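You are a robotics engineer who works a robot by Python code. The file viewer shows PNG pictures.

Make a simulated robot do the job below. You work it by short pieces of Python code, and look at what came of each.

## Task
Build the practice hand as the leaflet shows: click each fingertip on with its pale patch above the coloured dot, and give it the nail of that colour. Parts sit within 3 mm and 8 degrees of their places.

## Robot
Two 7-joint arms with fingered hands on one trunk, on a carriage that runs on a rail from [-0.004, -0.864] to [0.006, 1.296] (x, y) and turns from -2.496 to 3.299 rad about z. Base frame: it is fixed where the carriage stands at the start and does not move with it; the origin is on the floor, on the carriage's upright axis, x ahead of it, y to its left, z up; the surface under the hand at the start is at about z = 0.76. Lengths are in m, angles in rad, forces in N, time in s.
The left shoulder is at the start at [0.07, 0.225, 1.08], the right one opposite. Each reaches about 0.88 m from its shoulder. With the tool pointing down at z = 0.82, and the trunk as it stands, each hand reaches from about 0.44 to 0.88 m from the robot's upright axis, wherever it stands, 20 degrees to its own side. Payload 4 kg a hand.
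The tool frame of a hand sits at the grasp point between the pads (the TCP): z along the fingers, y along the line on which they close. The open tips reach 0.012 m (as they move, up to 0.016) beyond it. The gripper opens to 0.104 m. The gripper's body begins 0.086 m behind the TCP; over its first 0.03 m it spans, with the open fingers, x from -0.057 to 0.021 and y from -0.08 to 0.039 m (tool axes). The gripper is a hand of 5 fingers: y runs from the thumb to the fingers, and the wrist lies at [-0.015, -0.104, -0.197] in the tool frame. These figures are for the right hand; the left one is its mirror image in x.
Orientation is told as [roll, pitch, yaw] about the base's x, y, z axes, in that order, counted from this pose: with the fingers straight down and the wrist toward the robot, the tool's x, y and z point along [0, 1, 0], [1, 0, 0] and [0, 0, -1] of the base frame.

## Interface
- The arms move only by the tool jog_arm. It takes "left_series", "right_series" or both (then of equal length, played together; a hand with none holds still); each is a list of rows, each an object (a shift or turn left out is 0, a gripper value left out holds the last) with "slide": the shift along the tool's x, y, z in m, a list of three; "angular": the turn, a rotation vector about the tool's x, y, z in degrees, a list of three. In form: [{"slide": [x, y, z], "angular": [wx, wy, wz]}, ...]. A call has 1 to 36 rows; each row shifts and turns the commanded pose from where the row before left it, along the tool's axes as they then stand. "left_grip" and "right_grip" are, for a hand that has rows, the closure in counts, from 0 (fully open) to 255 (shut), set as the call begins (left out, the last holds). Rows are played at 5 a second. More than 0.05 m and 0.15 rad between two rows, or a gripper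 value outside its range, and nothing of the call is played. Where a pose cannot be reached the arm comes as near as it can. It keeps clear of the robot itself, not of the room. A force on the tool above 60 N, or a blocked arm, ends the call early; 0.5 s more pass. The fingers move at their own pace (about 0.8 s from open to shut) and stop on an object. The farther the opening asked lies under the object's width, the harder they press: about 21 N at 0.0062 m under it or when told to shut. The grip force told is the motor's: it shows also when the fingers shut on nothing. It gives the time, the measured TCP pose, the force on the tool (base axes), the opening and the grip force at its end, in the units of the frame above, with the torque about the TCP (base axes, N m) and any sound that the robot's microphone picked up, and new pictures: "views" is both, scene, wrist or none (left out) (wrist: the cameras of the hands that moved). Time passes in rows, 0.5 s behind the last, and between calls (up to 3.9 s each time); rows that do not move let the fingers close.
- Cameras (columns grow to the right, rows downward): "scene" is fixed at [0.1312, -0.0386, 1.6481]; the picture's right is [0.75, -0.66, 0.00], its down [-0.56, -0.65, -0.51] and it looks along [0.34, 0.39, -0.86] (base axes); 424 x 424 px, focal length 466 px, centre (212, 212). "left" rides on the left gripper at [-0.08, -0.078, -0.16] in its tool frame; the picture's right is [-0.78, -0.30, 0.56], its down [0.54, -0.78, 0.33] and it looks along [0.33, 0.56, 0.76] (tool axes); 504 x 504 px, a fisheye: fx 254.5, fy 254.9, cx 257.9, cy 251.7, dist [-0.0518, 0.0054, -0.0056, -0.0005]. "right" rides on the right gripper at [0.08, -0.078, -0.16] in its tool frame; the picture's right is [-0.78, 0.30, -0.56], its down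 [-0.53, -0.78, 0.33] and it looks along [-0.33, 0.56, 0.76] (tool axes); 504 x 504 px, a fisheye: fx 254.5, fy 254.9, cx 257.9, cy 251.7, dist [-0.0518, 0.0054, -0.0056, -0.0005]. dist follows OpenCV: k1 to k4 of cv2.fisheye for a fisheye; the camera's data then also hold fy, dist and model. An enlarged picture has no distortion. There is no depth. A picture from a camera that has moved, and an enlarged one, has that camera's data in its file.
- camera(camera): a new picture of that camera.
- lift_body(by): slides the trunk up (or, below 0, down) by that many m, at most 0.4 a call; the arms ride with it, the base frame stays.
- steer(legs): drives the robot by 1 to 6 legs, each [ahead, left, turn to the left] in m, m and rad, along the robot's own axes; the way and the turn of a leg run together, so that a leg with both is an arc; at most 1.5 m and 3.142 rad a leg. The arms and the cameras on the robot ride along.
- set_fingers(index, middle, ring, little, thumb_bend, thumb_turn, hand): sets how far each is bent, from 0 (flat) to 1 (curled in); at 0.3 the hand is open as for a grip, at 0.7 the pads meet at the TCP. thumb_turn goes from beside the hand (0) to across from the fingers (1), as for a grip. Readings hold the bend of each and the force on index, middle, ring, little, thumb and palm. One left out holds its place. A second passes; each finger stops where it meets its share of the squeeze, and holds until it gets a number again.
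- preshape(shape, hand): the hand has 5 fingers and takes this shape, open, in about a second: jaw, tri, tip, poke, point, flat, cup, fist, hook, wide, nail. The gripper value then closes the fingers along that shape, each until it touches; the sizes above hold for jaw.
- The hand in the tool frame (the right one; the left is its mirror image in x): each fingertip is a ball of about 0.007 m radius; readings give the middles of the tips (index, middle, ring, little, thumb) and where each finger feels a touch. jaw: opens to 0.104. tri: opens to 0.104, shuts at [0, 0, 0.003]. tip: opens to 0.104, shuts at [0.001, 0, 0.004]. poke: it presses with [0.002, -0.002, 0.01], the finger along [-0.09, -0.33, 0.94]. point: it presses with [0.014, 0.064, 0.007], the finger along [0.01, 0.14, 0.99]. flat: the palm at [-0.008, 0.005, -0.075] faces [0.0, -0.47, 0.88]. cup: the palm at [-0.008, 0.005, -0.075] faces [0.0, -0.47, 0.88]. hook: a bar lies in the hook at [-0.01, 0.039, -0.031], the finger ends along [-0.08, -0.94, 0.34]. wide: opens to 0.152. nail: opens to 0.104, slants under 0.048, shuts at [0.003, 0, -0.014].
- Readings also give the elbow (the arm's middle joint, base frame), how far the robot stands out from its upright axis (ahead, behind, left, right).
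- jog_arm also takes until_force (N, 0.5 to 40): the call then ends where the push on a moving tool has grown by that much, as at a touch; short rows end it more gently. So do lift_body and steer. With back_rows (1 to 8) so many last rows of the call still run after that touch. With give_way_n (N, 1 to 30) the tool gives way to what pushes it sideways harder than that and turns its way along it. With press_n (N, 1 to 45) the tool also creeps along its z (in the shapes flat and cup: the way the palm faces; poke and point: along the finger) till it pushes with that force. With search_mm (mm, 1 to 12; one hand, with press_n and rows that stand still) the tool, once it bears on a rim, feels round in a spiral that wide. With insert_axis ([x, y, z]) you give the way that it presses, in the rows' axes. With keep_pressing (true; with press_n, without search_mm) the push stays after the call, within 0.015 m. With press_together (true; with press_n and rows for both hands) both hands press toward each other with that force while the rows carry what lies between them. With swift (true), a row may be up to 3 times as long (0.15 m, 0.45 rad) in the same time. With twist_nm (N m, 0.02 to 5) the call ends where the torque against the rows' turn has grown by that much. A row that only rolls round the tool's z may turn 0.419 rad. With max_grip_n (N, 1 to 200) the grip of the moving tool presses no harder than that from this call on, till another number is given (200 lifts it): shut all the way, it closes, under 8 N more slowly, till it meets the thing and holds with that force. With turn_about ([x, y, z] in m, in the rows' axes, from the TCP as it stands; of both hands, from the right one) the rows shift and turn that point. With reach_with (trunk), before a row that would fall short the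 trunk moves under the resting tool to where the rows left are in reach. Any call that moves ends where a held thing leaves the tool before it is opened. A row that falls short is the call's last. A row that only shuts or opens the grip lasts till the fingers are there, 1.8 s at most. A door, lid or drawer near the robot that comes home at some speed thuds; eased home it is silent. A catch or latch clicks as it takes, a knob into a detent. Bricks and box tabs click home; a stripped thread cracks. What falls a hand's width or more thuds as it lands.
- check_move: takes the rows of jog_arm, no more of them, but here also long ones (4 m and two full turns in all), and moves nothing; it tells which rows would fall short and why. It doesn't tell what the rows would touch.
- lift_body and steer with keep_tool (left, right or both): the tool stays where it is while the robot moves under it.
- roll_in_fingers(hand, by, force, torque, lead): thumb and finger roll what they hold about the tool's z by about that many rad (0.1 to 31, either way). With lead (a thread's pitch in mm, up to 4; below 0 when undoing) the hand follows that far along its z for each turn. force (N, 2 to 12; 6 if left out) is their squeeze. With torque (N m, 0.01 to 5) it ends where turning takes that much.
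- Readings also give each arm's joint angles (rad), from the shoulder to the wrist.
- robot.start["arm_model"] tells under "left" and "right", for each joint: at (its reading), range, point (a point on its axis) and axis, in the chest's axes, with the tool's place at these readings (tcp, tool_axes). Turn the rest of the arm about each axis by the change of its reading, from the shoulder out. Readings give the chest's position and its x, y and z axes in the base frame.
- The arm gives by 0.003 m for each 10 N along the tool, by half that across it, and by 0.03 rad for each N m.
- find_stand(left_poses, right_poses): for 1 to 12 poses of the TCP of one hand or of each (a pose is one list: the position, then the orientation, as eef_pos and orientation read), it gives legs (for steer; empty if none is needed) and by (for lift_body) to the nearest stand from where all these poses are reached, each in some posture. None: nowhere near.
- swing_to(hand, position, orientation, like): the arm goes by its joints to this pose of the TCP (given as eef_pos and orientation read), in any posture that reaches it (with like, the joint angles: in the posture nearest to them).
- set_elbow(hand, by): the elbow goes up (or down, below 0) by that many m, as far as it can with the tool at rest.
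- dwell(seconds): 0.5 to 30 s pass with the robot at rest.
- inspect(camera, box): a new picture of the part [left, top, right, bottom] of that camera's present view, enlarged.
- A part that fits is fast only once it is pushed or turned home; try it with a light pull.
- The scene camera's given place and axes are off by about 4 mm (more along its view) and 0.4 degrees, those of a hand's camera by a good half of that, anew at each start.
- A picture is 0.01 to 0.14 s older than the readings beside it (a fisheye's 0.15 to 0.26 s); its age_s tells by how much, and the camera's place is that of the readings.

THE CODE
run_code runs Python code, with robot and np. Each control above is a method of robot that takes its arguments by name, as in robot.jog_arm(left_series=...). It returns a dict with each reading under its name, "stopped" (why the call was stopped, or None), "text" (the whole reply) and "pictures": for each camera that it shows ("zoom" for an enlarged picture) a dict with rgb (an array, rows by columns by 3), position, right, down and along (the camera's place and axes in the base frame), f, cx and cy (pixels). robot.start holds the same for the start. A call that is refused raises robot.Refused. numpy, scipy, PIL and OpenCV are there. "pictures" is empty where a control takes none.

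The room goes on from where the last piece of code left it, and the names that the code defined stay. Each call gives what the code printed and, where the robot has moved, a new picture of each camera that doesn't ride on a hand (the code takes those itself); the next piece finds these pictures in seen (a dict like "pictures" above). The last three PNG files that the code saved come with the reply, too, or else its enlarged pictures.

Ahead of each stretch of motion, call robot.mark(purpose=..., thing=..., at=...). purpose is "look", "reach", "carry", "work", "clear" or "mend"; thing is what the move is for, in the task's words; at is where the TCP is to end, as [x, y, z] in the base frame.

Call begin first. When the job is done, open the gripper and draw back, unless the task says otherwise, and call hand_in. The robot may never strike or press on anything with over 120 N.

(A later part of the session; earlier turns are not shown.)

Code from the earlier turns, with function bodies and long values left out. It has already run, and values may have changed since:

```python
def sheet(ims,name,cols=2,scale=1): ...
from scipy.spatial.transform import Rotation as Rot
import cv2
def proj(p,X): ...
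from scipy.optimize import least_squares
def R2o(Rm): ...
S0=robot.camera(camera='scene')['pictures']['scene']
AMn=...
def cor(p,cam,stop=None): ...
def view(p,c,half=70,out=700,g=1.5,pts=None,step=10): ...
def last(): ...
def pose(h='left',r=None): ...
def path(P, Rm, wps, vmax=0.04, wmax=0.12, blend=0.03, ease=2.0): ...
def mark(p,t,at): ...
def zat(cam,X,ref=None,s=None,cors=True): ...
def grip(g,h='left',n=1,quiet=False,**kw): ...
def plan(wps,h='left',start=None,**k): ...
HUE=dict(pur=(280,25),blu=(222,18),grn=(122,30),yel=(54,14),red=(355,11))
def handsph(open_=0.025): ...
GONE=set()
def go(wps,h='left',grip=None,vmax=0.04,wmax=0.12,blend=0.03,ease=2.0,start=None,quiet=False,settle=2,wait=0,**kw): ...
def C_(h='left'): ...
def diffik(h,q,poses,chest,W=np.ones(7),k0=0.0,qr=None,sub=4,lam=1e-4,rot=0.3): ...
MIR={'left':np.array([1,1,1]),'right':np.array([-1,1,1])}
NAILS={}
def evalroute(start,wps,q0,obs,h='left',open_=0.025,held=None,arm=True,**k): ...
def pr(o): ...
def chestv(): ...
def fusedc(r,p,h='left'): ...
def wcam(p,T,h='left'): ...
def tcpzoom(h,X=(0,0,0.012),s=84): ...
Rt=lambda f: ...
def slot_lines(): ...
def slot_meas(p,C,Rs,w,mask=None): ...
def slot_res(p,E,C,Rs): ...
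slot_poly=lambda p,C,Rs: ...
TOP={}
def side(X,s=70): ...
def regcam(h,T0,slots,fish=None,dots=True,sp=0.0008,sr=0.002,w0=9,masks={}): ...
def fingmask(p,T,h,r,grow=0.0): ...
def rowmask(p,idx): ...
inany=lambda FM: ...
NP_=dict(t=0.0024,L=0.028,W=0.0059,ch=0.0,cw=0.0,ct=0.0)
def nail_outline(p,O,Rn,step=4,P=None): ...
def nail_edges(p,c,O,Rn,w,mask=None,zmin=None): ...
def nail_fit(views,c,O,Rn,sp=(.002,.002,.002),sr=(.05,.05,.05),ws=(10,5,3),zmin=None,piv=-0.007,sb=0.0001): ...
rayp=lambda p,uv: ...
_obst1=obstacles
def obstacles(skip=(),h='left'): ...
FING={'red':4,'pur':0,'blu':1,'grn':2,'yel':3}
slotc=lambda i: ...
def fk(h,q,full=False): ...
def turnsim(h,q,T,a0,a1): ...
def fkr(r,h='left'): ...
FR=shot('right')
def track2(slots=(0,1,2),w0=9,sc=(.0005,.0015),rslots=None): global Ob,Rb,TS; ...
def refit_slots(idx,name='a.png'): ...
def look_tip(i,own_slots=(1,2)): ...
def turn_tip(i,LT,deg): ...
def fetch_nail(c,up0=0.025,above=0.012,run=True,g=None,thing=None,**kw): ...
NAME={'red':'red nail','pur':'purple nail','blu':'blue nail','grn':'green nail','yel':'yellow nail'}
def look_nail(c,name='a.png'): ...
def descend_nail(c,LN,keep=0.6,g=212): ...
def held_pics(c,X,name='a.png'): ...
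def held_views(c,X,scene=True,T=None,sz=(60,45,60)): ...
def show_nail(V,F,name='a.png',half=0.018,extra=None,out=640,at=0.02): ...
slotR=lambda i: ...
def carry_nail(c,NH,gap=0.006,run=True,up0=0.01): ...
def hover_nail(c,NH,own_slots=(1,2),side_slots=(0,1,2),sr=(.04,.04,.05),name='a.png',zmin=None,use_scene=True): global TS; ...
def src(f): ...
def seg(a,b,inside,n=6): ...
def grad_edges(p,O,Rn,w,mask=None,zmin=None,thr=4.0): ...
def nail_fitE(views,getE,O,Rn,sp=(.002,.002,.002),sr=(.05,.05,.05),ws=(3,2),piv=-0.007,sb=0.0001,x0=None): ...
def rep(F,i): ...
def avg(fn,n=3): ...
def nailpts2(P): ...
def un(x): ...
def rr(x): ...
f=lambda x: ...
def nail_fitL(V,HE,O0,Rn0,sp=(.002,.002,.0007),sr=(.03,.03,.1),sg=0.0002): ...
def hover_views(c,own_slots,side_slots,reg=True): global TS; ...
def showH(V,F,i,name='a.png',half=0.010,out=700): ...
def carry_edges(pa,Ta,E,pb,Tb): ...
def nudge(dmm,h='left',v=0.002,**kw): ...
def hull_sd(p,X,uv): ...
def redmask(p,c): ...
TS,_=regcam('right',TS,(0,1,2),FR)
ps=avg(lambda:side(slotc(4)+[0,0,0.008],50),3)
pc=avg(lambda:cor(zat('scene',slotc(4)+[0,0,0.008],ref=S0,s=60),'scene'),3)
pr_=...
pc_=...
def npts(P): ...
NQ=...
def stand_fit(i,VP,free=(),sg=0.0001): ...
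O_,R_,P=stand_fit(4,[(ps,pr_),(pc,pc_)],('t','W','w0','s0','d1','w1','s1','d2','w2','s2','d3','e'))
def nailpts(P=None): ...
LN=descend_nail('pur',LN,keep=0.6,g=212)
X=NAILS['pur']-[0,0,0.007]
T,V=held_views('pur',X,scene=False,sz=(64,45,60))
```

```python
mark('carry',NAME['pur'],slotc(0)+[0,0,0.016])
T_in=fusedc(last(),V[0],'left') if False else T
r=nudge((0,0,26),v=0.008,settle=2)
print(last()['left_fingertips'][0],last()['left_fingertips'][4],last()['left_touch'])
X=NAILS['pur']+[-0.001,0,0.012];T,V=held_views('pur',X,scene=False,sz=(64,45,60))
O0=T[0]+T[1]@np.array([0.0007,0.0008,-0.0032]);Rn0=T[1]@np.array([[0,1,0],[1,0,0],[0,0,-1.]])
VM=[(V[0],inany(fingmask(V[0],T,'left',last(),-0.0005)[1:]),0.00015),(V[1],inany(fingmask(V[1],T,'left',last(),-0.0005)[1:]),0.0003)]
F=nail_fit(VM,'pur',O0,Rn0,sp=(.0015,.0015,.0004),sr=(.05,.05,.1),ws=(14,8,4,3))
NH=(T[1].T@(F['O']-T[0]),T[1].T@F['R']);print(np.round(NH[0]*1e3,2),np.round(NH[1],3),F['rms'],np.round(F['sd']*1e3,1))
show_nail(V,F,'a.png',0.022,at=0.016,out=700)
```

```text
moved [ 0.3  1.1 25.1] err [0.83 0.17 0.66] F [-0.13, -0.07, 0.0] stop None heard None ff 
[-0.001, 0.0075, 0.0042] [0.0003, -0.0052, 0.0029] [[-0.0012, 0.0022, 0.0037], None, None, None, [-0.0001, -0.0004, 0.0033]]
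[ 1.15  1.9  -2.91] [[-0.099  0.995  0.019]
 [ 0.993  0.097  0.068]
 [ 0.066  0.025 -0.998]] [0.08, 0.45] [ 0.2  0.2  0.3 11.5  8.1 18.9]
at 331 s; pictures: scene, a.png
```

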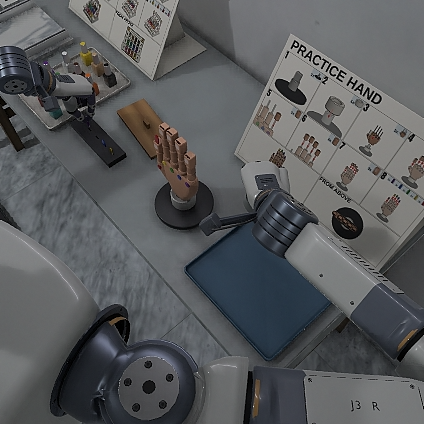

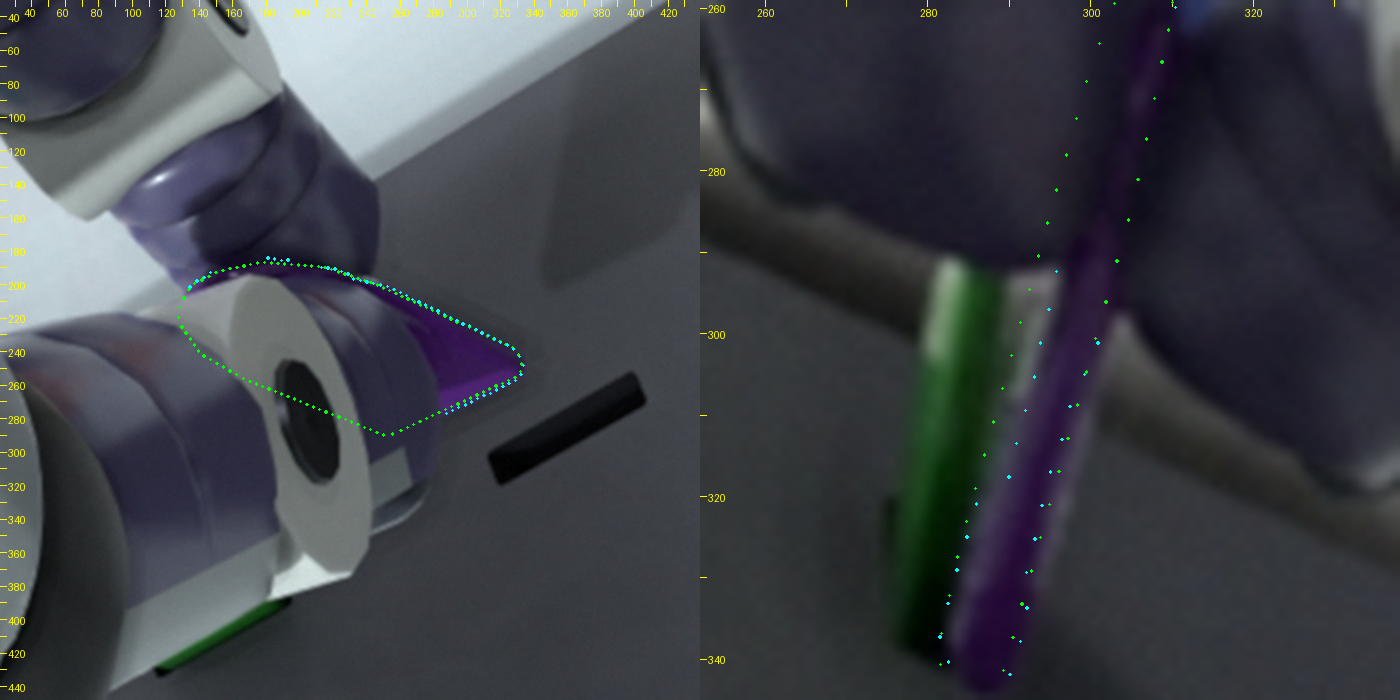

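```python
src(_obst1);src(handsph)
w=carry_nail('pur',NH,gap=0.007,run=False)
c0,r0=handsph(0.035);cR=TS[0]+(c0*MIR['right'])@TS[1].T
c1,r1=handsph(0.008);Ph,Rp=w[-1];cL=Ph-[0,0,0.018]+c1@Rp.T
D=np.linalg.norm(cR[:,None]-cL[None],axis=2)-r0[:,None]-r1[None];print('hand-hand',D.min())
qR=np.array(last()['right_joint angles']);print(np.round(fk('right',qR,True)[2]+chestv(),3))
```

```text
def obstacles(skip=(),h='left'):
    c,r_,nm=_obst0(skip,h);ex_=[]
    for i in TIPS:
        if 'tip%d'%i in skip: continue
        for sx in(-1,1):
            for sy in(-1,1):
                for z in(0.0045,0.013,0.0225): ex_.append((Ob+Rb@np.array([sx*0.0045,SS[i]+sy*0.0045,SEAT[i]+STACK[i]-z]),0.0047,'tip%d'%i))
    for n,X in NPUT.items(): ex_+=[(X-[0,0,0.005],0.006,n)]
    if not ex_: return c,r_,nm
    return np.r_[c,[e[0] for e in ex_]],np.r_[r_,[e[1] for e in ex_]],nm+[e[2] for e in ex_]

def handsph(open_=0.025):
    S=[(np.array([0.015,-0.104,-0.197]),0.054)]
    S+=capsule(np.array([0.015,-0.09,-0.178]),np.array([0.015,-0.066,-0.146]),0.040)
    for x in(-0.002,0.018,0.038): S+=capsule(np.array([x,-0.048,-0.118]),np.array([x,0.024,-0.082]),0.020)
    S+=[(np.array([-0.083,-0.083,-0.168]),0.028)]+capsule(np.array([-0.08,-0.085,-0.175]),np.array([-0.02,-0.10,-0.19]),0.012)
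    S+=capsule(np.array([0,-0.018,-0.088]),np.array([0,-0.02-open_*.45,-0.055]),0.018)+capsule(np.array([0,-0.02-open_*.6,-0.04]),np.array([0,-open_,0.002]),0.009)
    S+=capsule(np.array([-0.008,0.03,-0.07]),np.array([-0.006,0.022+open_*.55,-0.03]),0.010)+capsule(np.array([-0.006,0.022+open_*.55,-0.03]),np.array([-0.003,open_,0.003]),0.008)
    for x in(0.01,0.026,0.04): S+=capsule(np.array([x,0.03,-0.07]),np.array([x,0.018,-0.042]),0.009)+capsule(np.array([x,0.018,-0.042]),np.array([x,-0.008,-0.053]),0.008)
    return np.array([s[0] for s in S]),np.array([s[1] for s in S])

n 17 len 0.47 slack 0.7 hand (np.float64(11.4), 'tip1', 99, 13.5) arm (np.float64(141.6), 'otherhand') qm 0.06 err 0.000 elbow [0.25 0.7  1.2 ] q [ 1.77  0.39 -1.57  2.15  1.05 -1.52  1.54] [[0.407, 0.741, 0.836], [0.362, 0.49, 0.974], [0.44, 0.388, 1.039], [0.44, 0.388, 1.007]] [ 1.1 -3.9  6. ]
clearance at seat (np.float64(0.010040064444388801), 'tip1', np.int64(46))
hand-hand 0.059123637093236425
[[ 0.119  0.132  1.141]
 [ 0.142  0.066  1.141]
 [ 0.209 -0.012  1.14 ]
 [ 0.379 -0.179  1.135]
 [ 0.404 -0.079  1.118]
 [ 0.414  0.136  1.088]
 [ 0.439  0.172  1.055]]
at 331 s; pictures: none, as the robot has not moved
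```

```python
print(np.round(AMn['left']['rg'],2).tolist())
st_=C_('left');rows,ps_=plan(w,'left',start=st_,vmax=0.035,wmax=0.12,blend=0.03,ease=3)
print(robot.check_move(left_series=rows)['text'][:600])
qs=diffik('left',last()['left_joint angles'],path(*st_,w,vmax=0.035,ease=3),chestv(),sub=2);print(np.round(qs[-8:],2))
for c in('blu','grn','yel'):
    i=FING[c];Rp=slotR(i)@NH[1].T;Ph=slotc(i)+[0,0,0.007+NP_['L']]-Rp@NH[0]
    ww=[w[0],w[1],(Ph+[0,0,0.02],Rp),(Ph,Rp)];qs=diffik('left',last()['left_joint angles'],path(*st_,ww,vmax=0.035,ease=3),chestv(),sub=2);print(c,np.round(Ph,3),np.round(qs[-1],2),np.round(np.min(qs,0),2))
    print(robot.check_move(left_series=plan(ww,'left',start=st_,vmax=0.035,wmax=0.12,blend=0.03,ease=3)[0])['text'][:300])
```

```text
[[-1.15, 2.97], [-0.4, 2.57], [-2.57, 2.57], [0.03, 2.51], [-2.86, 2.86], [-2.01, 2.01], [-3.0, 3.0]]
every row is in reach
left fingertips at the last pose, as now bent (base frame): [[0.447, 0.388, 1.004], [0.432, 0.395, 1.067], [0.428, 0.411, 1.073], [0.427, 0.423, 1.078], [0.435, 0.388, 1.004]]
[[ 1.69  0.89 -1.62  2.46  0.98 -1.37  1.35]
 [ 1.72  0.77 -1.59  2.43  1.03 -1.44  1.43]
 [ 1.75  0.66 -1.56  2.35  1.06 -1.48  1.46]
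 [ 1.78  0.55 -1.54  2.27  1.09 -1.51  1.49]
 [ 1.81  0.45 -1.52  2.18  1.12 -1.53  1.5 ]
 [ 1.8   0.4  -1.53  2.13  1.11 -1.54  1.51]
 [ 1.78  0.39 -1.56  2.14  1.07 -1.53  1.53]
 [ 1.77  0.39 -1.57  2.15  1.05 -1.52  1.54]]
blu [0.44  0.413 1.027] [ 1.8   0.49 -1.54  2.16  1.1  -1.48  1.43] [ 1.47  0.49 -1.82  1.86  0.93 -1.49  0.47]
every row is in reach
left fingertips at the last pose, as now bent (base frame): [[0.447, 0.412, 1.024], [0.432, 0.419, 1.086], [0.429, 0.435, 1.092], [0.428, 0.447, 1.097], [0.435, 0.412, 1.024]]
grn [0.439 0.436 1.032] [ 1.81  0.54 -1.54  2.17  1.12 -1.49  1.43] [ 1.47  0.54 -1.82  1.86  0.93 -1.5   0.47]
every row is in reach
left fingertips at the last pose, as now bent (base frame): [[0.447, 0.436, 1.029], [0.432, 0.442, 1.091], [0.427, 0.458, 1.097], [0.426, 0.47, 1.102], [0.435, 0.435, 1.029]]
yel [0.439 0.46  1.026] [ 1.79  0.62 -1.54  2.19  1.11 -1.45  1.36] [ 1.47  0.62 -1.82  1.86  0.93 -1.46  0.47]
every row is in reach
left fingertips at the last pose, as now bent (base frame): [[0.447, 0.459, 1.023], [0.432, 0.466, 1.085], [0.428, 0.482, 1.091], [0.426, 0.494, 1.097], [0.435, 0.459, 1.023]]
at 331 s; pictures: scene
```

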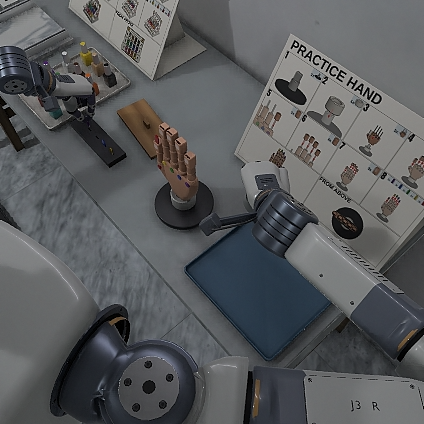

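```python
def carry_arc(c,NH,gap=0.007,run=True,up0=0.02):
    i=FING[c];GONE.add(c);Rp=slotR(i)@NH[1].T;Ph=slotc(i)+[0,0,gap+NP_['L']]-Rp@NH[0];held=np.array([NH[0]-NH[1][:,2]*z for z in(0.012,NP_['L']-0.008)]);st=C_('left')
    rv=Rot.from_matrix(Rp@st[1].T).as_rotvec();Rt=lambda f:Rot.from_rotvec(rv*f).as_matrix()@st[1];best=None;obs=obstacles((),'left');q0=last()['left_joint angles']
    for zt in(1.045,1.055,1.065,1.075):
        for ym in(0.50,0.53,0.56):
            for xm in(0.43,0.41):
                for dz in(0,-0.015):
                    w=[(st[0]+[0,-0.004,up0],Rt(0.03)),(np.array([xm,ym,zt+dz]),Rt(0.7)),(np.array([Ph[0]-0.002,Ph[1]+0.003,max(zt,Ph[2]+0.018)]),Rt(0.97)),(Ph,Rp)]
                    o=evalroute(st,w,q0,obs,'left',0.008,held,False,vmax=0.035,ease=3);cst=o['len']+40*max(0,-o['slack'])
                    if best is None or cst<best[0]: best=(cst,w)
    w=best[1];o=evalroute(st,w,q0,obs,'left',0.008,held,True,vmax=0.035,ease=3);print(pr(o),np.round([x[0] for x in w],3).tolist(),np.round(np.degrees(R2o(Rp)),1))
    if run:
        assert o['slack']>-0.004 and o['arm'][0]>25 and o['err']<0.002
        mark('carry',NAME[c],Ph-[0,0,gap+0.010]);return go(w,'left',vmax=0.035,ease=3)
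    return w
r=carry_arc('pur',NH)
T2,V=hover_views('pur',(1,2),(1,2,3))
F=dict(O=T2[0]+T2[1]@NH[0],R=T2[1]@NH[1]);B=F['O']-F['R'][:,2]*NP_['L'];print(np.round((B-slotc(0))*1e3,2))
showH(V,F,0,half=0.014)
```

```text
n 17 len 0.47 slack 1.4 hand (np.float64(18.9), 'fing2', 99, 13.0) arm (np.float64(141.6), 'otherhand') qm 0.30 err 0.000 elbow [0.25 0.7  1.22] q [ 1.82  0.39 -1.62  2.15  1.08 -1.48  1.57] [[0.407, 0.737, 0.837], [0.43, 0.5, 1.045], [0.438, 0.391, 1.045], [0.44, 0.388, 1.007]] [ 1.1 -3.9  6. ]
t 334.8 stop None pos [0.4399, 0.3883, 1.0066] ori [0.018, -0.071, 0.099] F [1.0, -0.3, -0.5] T [0.0, -0.01, -0.01] w 0.0 8.0
  ff [6.8, 0.0, 0.1, 0.0, 6.8, 0.0] bend [0.7, 1.0, 1.0, 1.0, 0.7, 1.0] q [1.859, 0.393, -1.625, 2.147, 1.103, -1.463, 1.566] elbow [0.2461, 0.6993, 1.2222] chest 1.1325
  tips [[-0.0014, 0.0064, 0.0048], [0.0082, -0.0021, -0.0591], [0.0254, -0.0053, -0.0653], [0.0375, -0.0046, -0.0712], [-0.0012, -0.0058, 0.0028]]
   left_mean force [-0.18, 0.35, -0.21]
   left_touch [[-0.0012, 0.002, 0.0041], None, None, None, [-0.0005, 0.0001, 0.0019]]
  err mm [-0.17 -0.18 -0.86] deg [-0.03 -0.18 -0.3 ]
left reg [-0.4  0.2 -0.1  0.   0.3  0.1] slots {1: (1, 0.01)} dots {'pur': [-0.1, 0.1], 'blu': [-0.0, -0.1], 'grn': [-0.0, 0.2], 'yel': [0.0, -0.1], 'red': [0.0, 0.1]}
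right reg [-0.  -0.2 -0.1  0.1  0.8 -0.3] slots {2: (19, 0.27), 3: (24, 0.11)} dots {'pur': [-0.1, -0.2], 'blu': [0.0, -0.0], 'grn': [-0.2, 0.1], 'yel': [0.1, 0.1], 'red': [-0.1, -0.0]}
[-0.32  0.53  6.54]
at 335 s; pictures: scene
```

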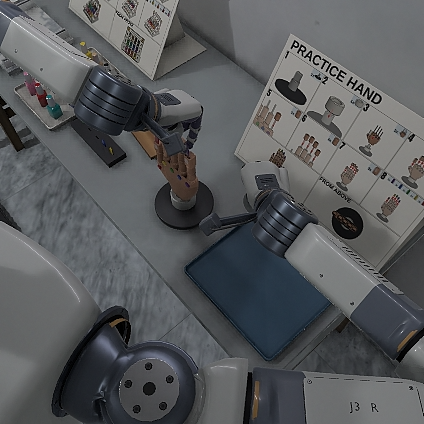

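View /workdir/runs/start0/a.png

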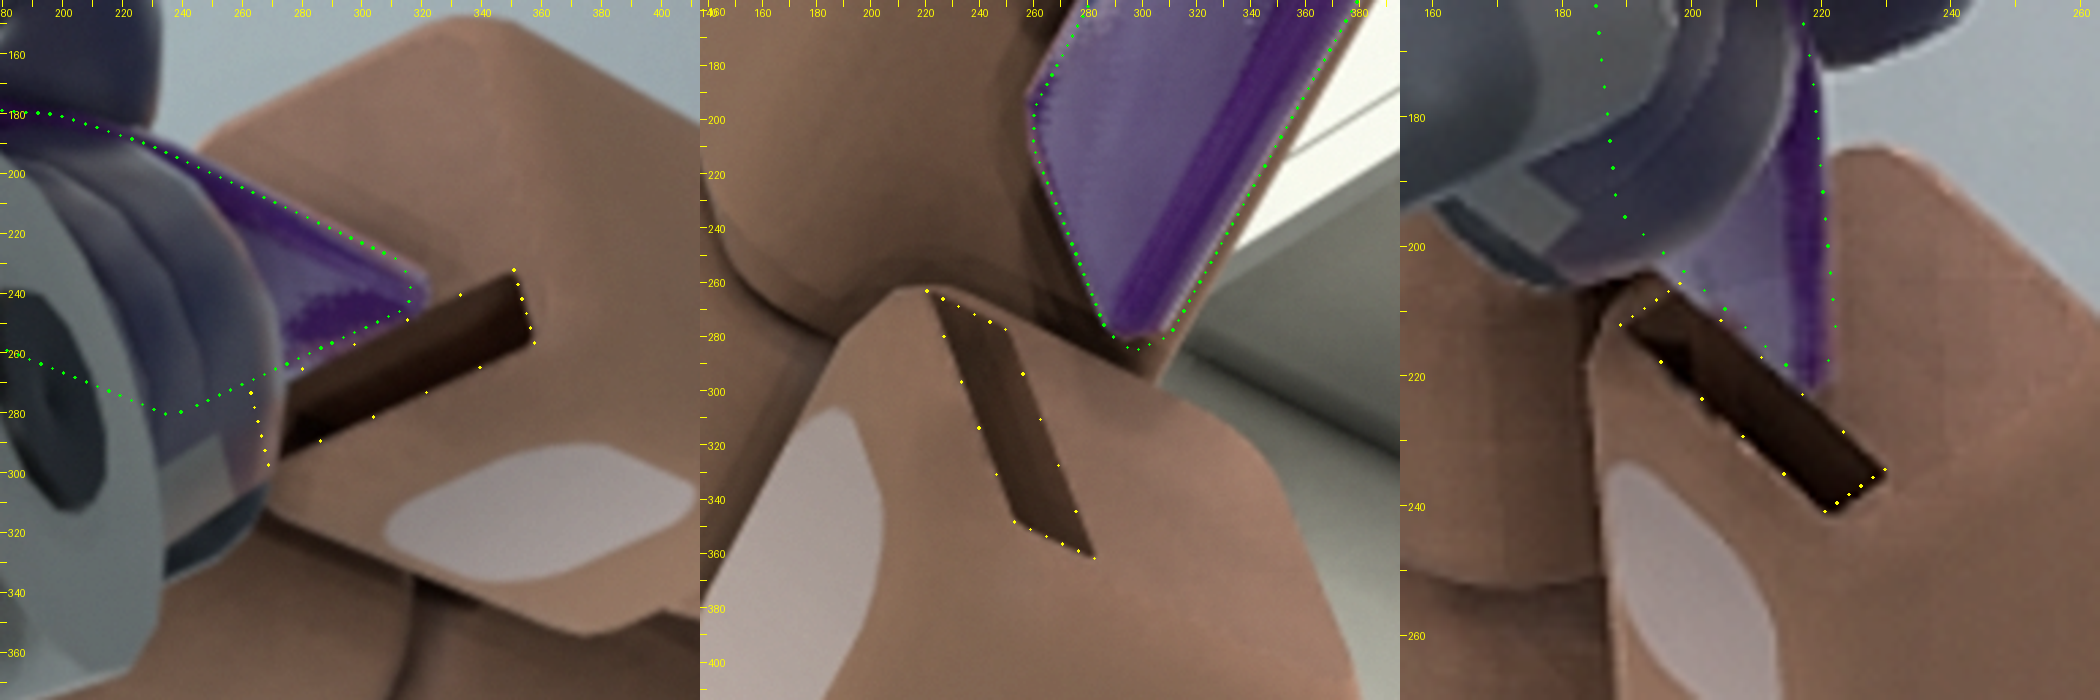

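```python
def colour_img(p,c):
    rgb=cv2.GaussianBlur(p['rgb'],(0,0),0.7).astype(np.float32);hsv=cv2.cvtColor(rgb/255,cv2.COLOR_RGB2HSV);h,w=HUE[c]
    return np.clip(1.6-abs((hsv[...,0]-h+180)%360-180)/w*0.8,0,1)*np.clip((hsv[...,1]-0.08)/0.14,0,1)
def shiftcam(p,i,mask,ws=(7,4,2.5)):
    "slide the camera across its view so that slot i lies where it is seen"
    q=dict(p);x=np.zeros(3);cam=lambda x:dict(p,position=p['position']+p['right']*x[0]+p['down']*x[1])
    for w in ws:
        E=slot_meas(cam(x),*TOP[i],w,mask)
        if len(E)<4: break
        x=least_squares(lambda x:np.r_[(slot_res(cam(x),E,*TOP[i])-x[2])/0.0001,x[:2]/0.0007,x[2]/0.0001],x,loss='soft_l1',x_scale=1e-3).x
    return cam(x),E,x
def nail_fitP(VM,c,O,Rn,sp,sr,ws=(10,5,3),HP=None,zmin=None):
    x=np.zeros(6+len(VM));PN=nailpts();G0=O-Rn[:,2]*0.007
    def un(x): R_=Rn@Rot.from_rotvec(x[3:6]).as_matrix();return G0+x[:3]+R_[:,2]*0.007,R_
    for w in ws:
        Es=[np.c_[HP[j],HP[j]*0] if HP and HP[j] is not None else nail_edges(p,c,*un(x),w,m,zmin) for j,(p,m,sg) in enumerate(VM)]
        def rr(x): O_,R_=un(x);return [hull_sd(v[0],O_+PN@R_.T,E[:,:2])-x[6+j] for j,(v,E) in enumerate(zip(VM,Es))]
        def f(x): return np.r_[np.concatenate([e/v[2] for e,v in zip(rr(x),VM)]),x[:3]/sp,x[3:6]/sr,x[6:]/0.00005]
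        s=least_squares(f,x,loss='soft_l1',x_scale=[1e-3]*3+[.02]*3+[1e-4]*len(VM));x=s.x
    return dict(O=un(x)[0],R=un(x)[1],Es=Es,sd=np.sqrt(np.diag(np.linalg.inv(s.jac.T@s.jac)))[:6],b=x[6:],rms=[round(float(np.sqrt((e**2).mean()))*1e3,2) if len(e) else None for e in rr(x)])
def hover3(c,NH,sr=(.04,.04,.05),sp=(.001,.001,.0008),ws=(10,5,3),half=0.012,zmin=None,pics=None,HP=None,name=None):
    i=FING[c];X=slotc(i)+[0,0,0.004]
    if pics is None:
        pic=avg(lambda:tcpzoom('left',(0,0,0.018),64),2);T=fusedc(last(),pic,'left');pics=(T,[wcam(pic,T,'left'),avg(lambda:side(X,50 if i==4 else 64),2),avg(lambda:cor(zat('scene',X,ref=S0,s=60),'scene'),2)])
    T,V0=pics;O0=T[0]+T[1]@NH[0];R0_=T[1]@NH[1];V=[];VM=[];sh=[]
    for j,(p,sg) in enumerate(zip(V0,(.00025,.0002,.00035))):
        fm=fingmask(p,T,'left',last(),-0.0005)[1:]+(rowmask(p,range(i)) if i>3 else []);Xn=O0+nailpts()@R0_.T
        ms=lambda uv,p=p,fm=fm:inany(fm)(uv) or hull_sd(p,Xn,np.array([uv[:2]]))[0]<0.0007
        q,E,x=shiftcam(p,i,ms);sh.append((len(E),np.round(x*1e3,2).tolist()));q={k:v for k,v in q.items() if not k.startswith('_')};V.append(q);VM.append((q,inany(fm),sg))
        if j==0: dT=q['position']-p['position']
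    print('slot shifts',sh);T=(T[0]+dT,T[1]);O0=O0+dT
    F=nail_fitP(VM,c,O0,R0_,np.array(sp),np.array(sr),ws,HP,zmin);B,d,rv=rep(F,i);print('vs prior',np.round((F['O']-F['R'][:,2]*.007-O0+R0_[:,2]*.007)*1e3,2),'pinch-slot',np.round((F['O']-F['R'][:,2]*.007-slotc(i))*1e3,2))
    global _k;_k=globals().get('_k',0)+1
    showH(V,F,i,name or 'h%d.png'%(_k%3),half)
    return dict(d=B-slotc(i),Ow=B,Rw=F['R'],T=T,NH=(T[1].T@(F['O']-T[0]),T[1].T@F['R']),V=V,F=F,rv=rv,pics=pics)
TS,_=regcam('right',TS,(0,),FR)
HV=hover3('pur',NH)
```

```text
right reg [-0.   0.  -0.  -0.2  0.2 -0.1] slots {0: (24, 0.02)} dots {'pur': [-0.1, -0.1], 'blu': [0.0, -0.0], 'grn': [-0.2, 0.1], 'yel': [0.2, 0.1], 'red': [-0.0, -0.1]}
slot shifts [(15, [-0.0, 0.53, 0.01]), (24, [-0.01, 0.01, 0.02]), (24, [-0.01, -0.07, 0.04])]
bottom - slot mm [-1.09  0.19  6.97] turn vs slot [1.3 0.8 0. ] [0.09, 0.06, 0.12] [48, 70, 21] sd [0.1 0.2 0.1 8.8 5.7 9.1] b [ 0.02 -0.01 -0.02]
vs prior [-0.34 -0.91  0.54] pinch-slot [-0.78 -0.31 28.96]
at 335 s; pictures: none, as the robot has not moved
```

```python
def showH(V,F,i,name='a.png',half=0.010,out=660):
    X=slotc(i)+[0,0,0.003]
    sheet([view(p_,proj(p_,X),int(half*p_['f']/np.linalg.norm(X-p_['position'])),out,pts=[(nail_outline(p_,F['O'],F['R'])[:,:2],'lime'),(slot_poly(p_,*TOP[i]),'yellow')]+([(F['Es'][j][:,:2],'cyan')] if 'Es' in F else [])) for j,p_ in enumerate(V)],name,len(V),1)
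showH(HV['V'],HV['F'],0,'a.png',0.013)
```

```text
at 335 s; pictures: a.png
```

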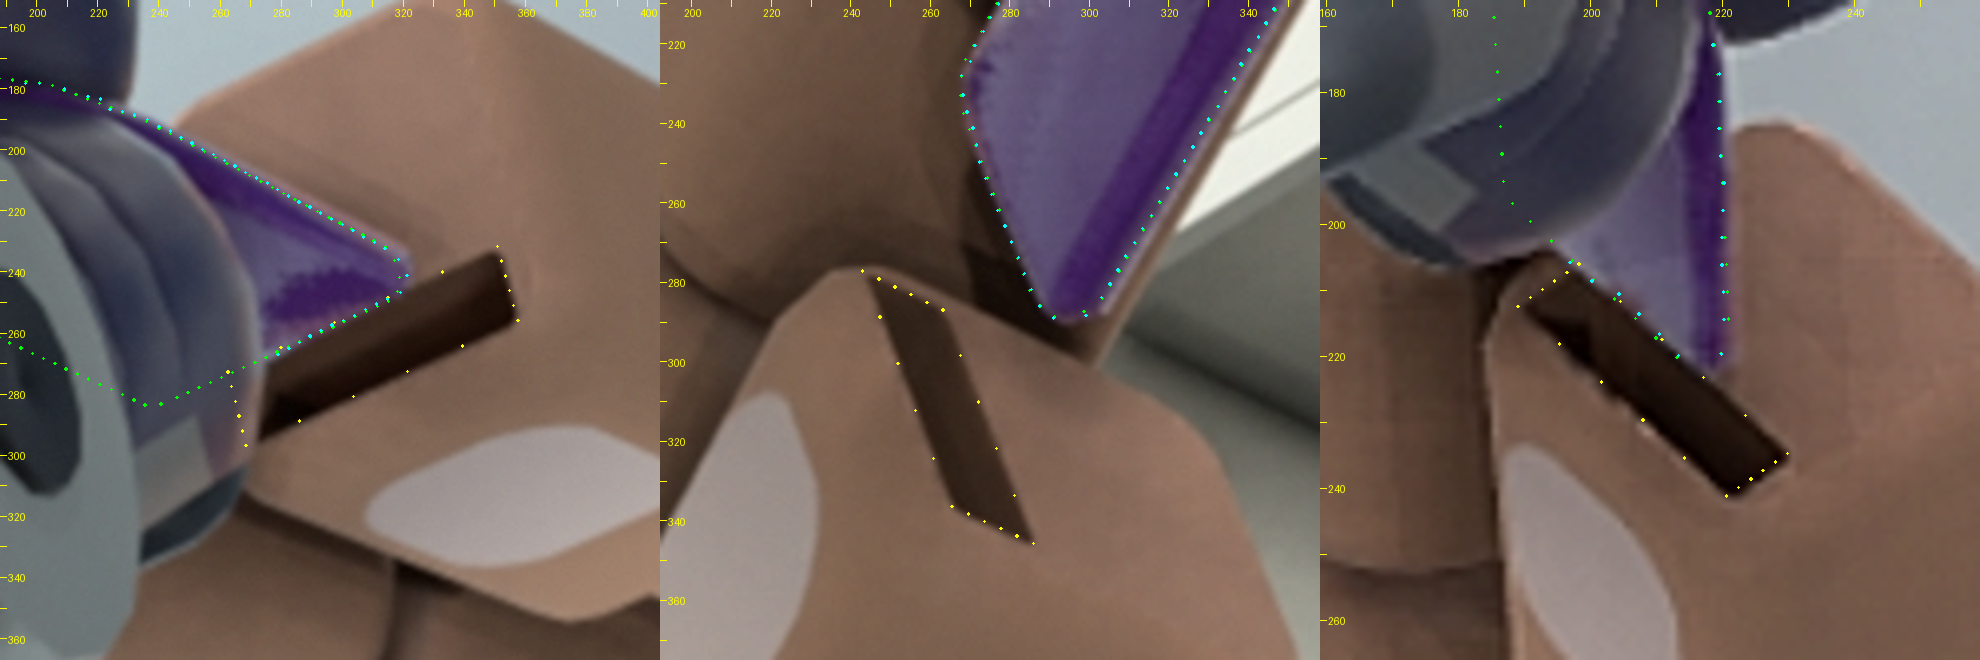

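```python
NH=HV['NH']
r=nudge((1.0,-0.2,-5.0),v=0.003,settle=2)
HV=hover3('pur',NH,sr=(.015,.015,.02),ws=(7,4,3),half=0.011)
```

```text
moved [ 0.9 -0.7 -3.4] err [-0.27 -0.68  0.74] F [-0.17, -0.08, 0.0] stop None heard None ff 
slot shifts [(11, [-0.46, 0.56, 0.0]), (24, [0.07, 0.08, 0.06]), (12, [-0.03, -0.18, 0.0])]
bottom - slot mm [ 0.32 -0.61  2.73] turn vs slot [ 0.9  1.3 -1.1] [0.1, 0.1, 0.23] [47, 70, 20] sd [ 0.1  0.2  0.1  8.   5.5 10.3] b [-0.02  0.09 -0.07]
vs prior [0.23 0.03 0.03] pinch-slot [ 0.83 -0.96 24.72]
at 336 s; pictures: scene, h2.png
```

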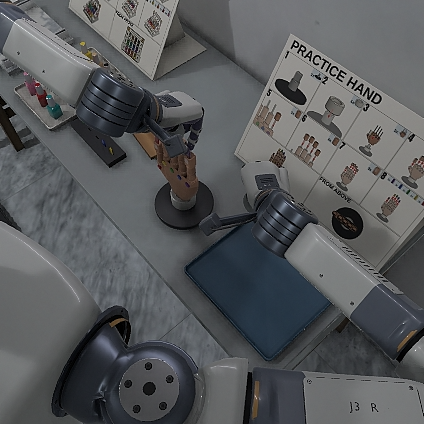

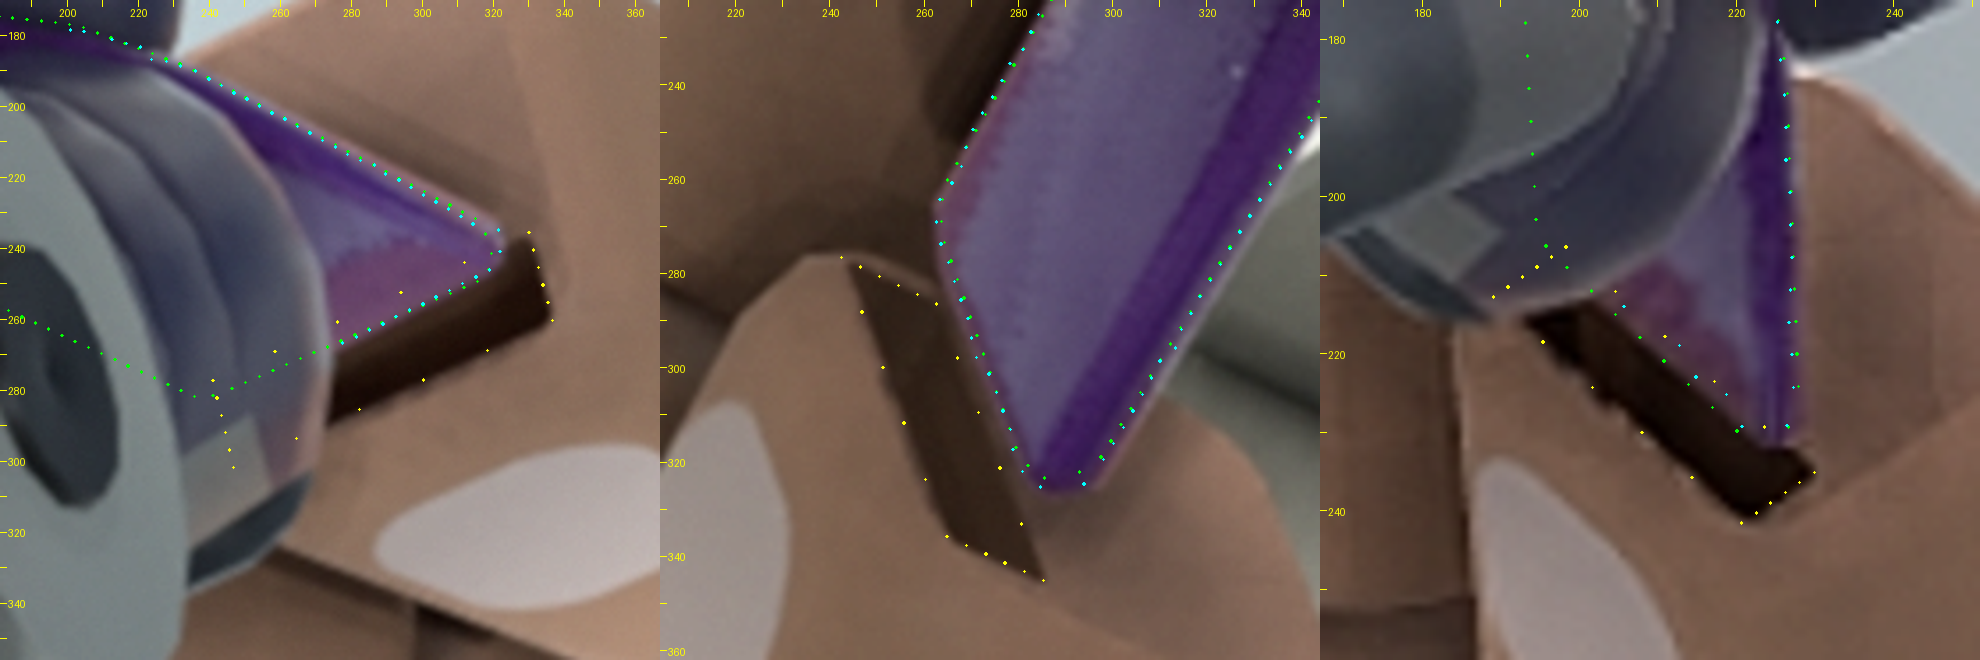

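```python
mark('work',NAME['pur'],pose('left')[0]+[0,0.0006,-0.0127])
r=nudge((-0.4,0.7,-2.0),v=0.002,settle=2)
HV=hover3('pur',NH,sr=(.015,.015,.02),ws=(7,4,3),half=0.010)
```

```text
moved [-0.2  1.4 -4.2] err [-0.07  0.02 -1.46] F [0.21, 0.35, -0.21] stop None heard None ff 
slot shifts [(0, [0.0, 0.0, 0.0]), (0, [0.0, 0.0, 0.0]), (0, [0.0, 0.0, 0.0])]
bottom - slot mm [-0.95 -0.99  1.01] turn vs slot [ 1.   1.2 -0.2] [0.15, 0.12, 0.25] [46, 66, 21] sd [0.1 0.2 0.1 7.7 5.1 7.8] b [ 0.01  0.   -0.19]
vs prior [-0.79 -0.72  1.62] pinch-slot [-0.48 -1.39 23.01]
at 337 s; pictures: scene, h0.png
```

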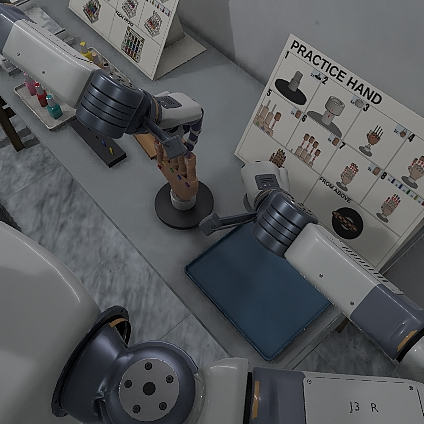

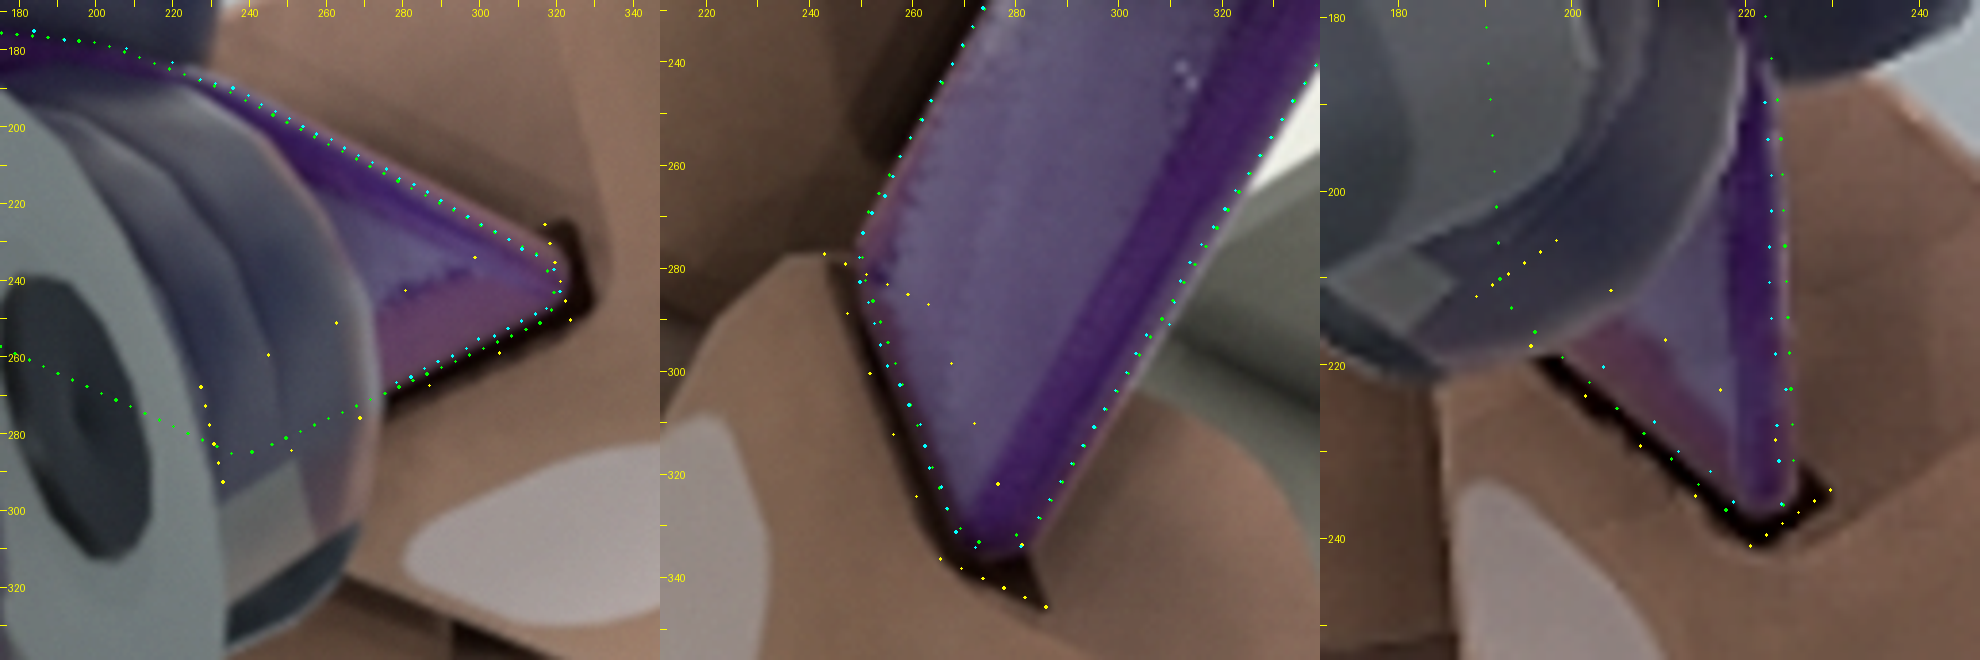

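```python
SLn=slot_lines();print(np.round(np.array(SLn)*1e3,1).tolist())
JN=[int(np.argmin([SLn[0][0][0],SLn[1][0][0]])),2+int(np.argmin([SLn[2][0][1],SLn[3][0][1]]))];print(JN)
def shiftcam(p,i,mask,fm,ws=(8,4,2.5)):
    x=np.zeros(3);cam=lambda x:dict(p,position=p['position']+p['right']*x[0]+p['down']*x[1])
    for w in ws:
        Ea=slot_meas(cam(x),*TOP[i],w,mask);Eb=slot_meas(cam(x),*TOP[i],w,fm);E=np.r_[Ea[~np.isin(Ea[:,2],JN)],Eb[np.isin(Eb[:,2],JN)]]
        if len(E)<4: break
        x=least_squares(lambda x:np.r_[(slot_res(cam(x),E,*TOP[i])-x[2])/0.0001,x[:2]/0.0007,x[2]/0.00005],x,loss='soft_l1',x_scale=1e-3).x
    return cam(x),E,x
def hover3(c,NH,sr=(.04,.04,.05),sp=(.001,.001,.0008),ws=(10,5,3),half=0.012,zmin=None,pics=None,HP=None,name=None,regslot=True):
    i=FING[c];X=slotc(i)+[0,0,0.004]
    if pics is None:
        pic=avg(lambda:tcpzoom('left',(0,0,0.018),64),2);T=fusedc(last(),pic,'left');pics=(T,[wcam(pic,T,'left'),avg(lambda:side(X,50 if i==4 else 64),2),avg(lambda:cor(zat('scene',X,ref=S0,s=60),'scene'),2)])
    T,V0=pics;O0=T[0]+T[1]@NH[0];R0_=T[1]@NH[1];V=[];VM=[];sh=[]
    for j,(p,sg) in enumerate(zip(V0,(.00025,.0002,.00035))):
        fm=inany(fingmask(p,T,'left',last(),-0.0005)[1:]+(rowmask(p,range(i)) if i>3 else []));Xn=O0+nailpts()@R0_.T
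        ms=lambda uv,p=p,fm=fm:fm(uv) or hull_sd(p,Xn,np.array([uv[:2]]))[0]<0.0007
        q,E,x=shiftcam(p,i,ms,fm) if regslot else (p,[],np.zeros(3));sh.append((len(E),np.round(x*1e3,2).tolist()));q={k:v for k,v in q.items() if not k.startswith('_')};V.append(q);VM.append((q,fm,sg))
        if j==0: dT=q['position']-p['position']
    print('slot shifts',sh);T=(T[0]+dT,T[1]);O0=O0+dT
    F=nail_fitP(VM,c,O0,R0_,np.array(sp),np.array(sr),ws,HP,zmin);B,d,rv=rep(F,i);print('vs prior',np.round((F['O']-F['R'][:,2]*.007-O0+R0_[:,2]*.007)*1e3,2),'pinch-slot',np.round((F['O']-F['R'][:,2]*.007-slotc(i))*1e3,2))
    global _k;_k=globals().get('_k',0)+1
    showH(V,F,i,name or 'h%d.png'%(_k%3),half)
    return dict(d=B-slotc(i),Ow=B,Rw=F['R'],T=T,NH=(T[1].T@(F['O']-T[0]),T[1].T@F['R']),V=V,F=F,rv=rv,pics=pics)
HV=hover3('pur',NH,sr=(.015,.015,.02),ws=(7,4,3),half=0.010,pics=HV['pics'])
```

```text
[[[3.6, -6.3, 0.0], [3.6, 6.3, 0.0]], [[6.7, 6.3, 0.0], [6.7, -6.3, 0.0]], [[3.6, 6.3, 0.0], [6.7, 6.3, 0.0]], [[6.7, -6.3, 0.0], [3.6, -6.3, 0.0]]]
[0, 3]
slot shifts [(4, [0.03, 0.07, 0.0]), (5, [0.08, 0.11, 0.06]), (2, [0.0, 0.0, 0.0])]
bottom - slot mm [-0.83 -1.    0.93] turn vs slot [ 0.8  1.2 -0.6] [0.1, 0.14, 0.26] [46, 67, 21] sd [0.1 0.2 0.1 7.9 5.2 8.4] b [-0.01  0.03 -0.22]
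vs prior [-0.62 -0.67  1.58] pinch-slot [-0.37 -1.33 22.93]
at 337 s; pictures: h1.png
```

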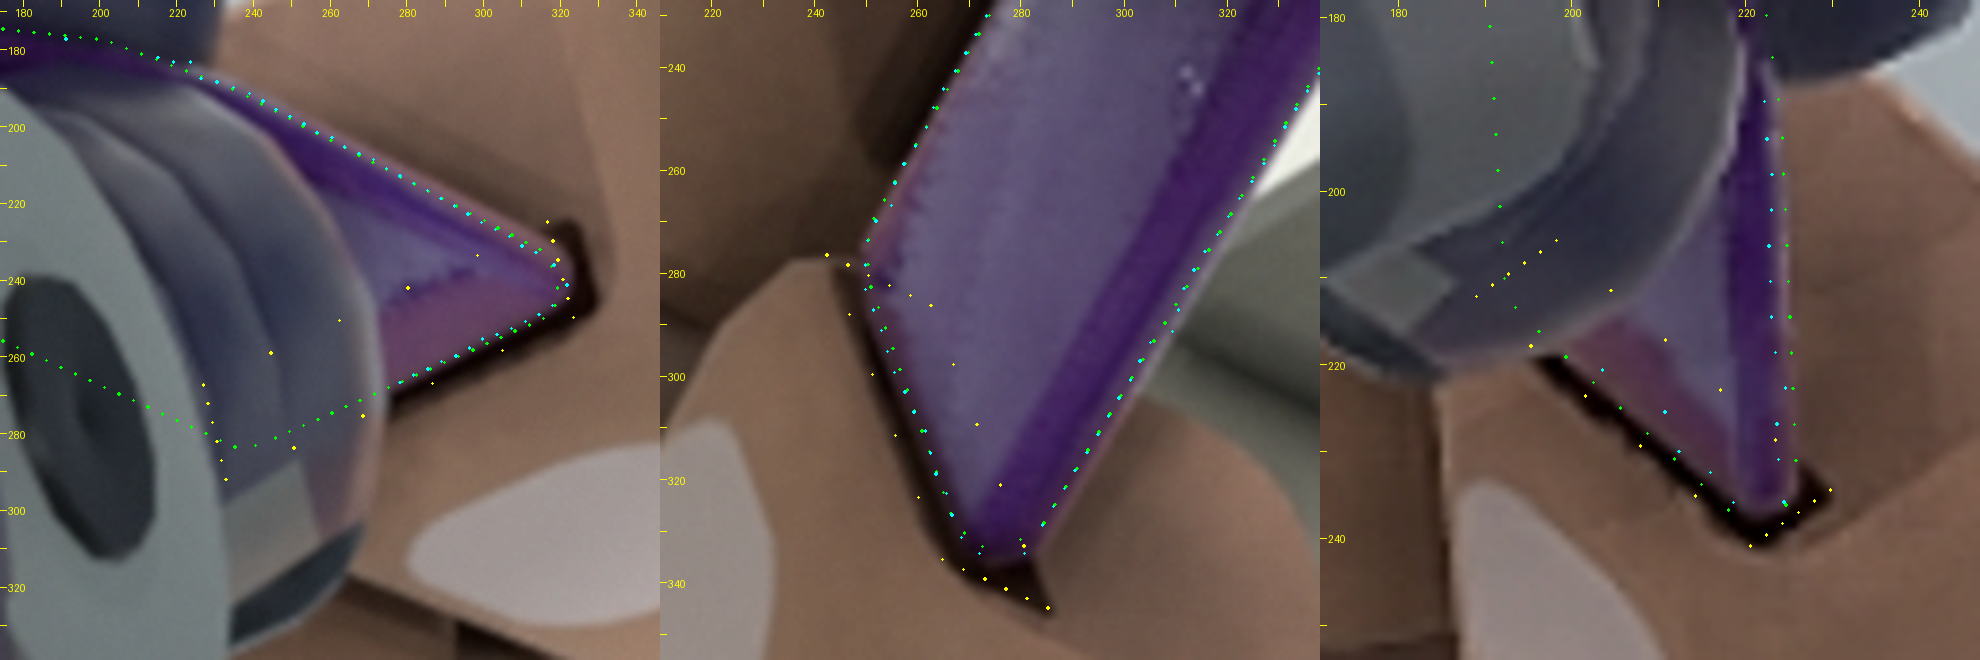

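```python
JN=[1,2]
HV=hover3('pur',NH,sr=(.015,.015,.02),ws=(7,4,3),half=0.010,pics=HV['pics'])
```

```text
slot shifts [(9, [-0.85, 0.01, 0.0]), (12, [0.2, -0.05, 0.0]), (10, [0.05, -0.23, 0.0])]
bottom - slot mm [-0.34 -0.09  0.77] turn vs slot [ 0.9  1.3 -0.7] [0.09, 0.14, 0.24] [48, 67, 21] sd [0.1 0.2 0.1 8.  5.5 9.3] b [-0.04  0.05 -0.12]
vs prior [-0.31 -0.45  0.87] pinch-slot [ 0.15 -0.44 22.76]
at 337 s; pictures: h2.png
```

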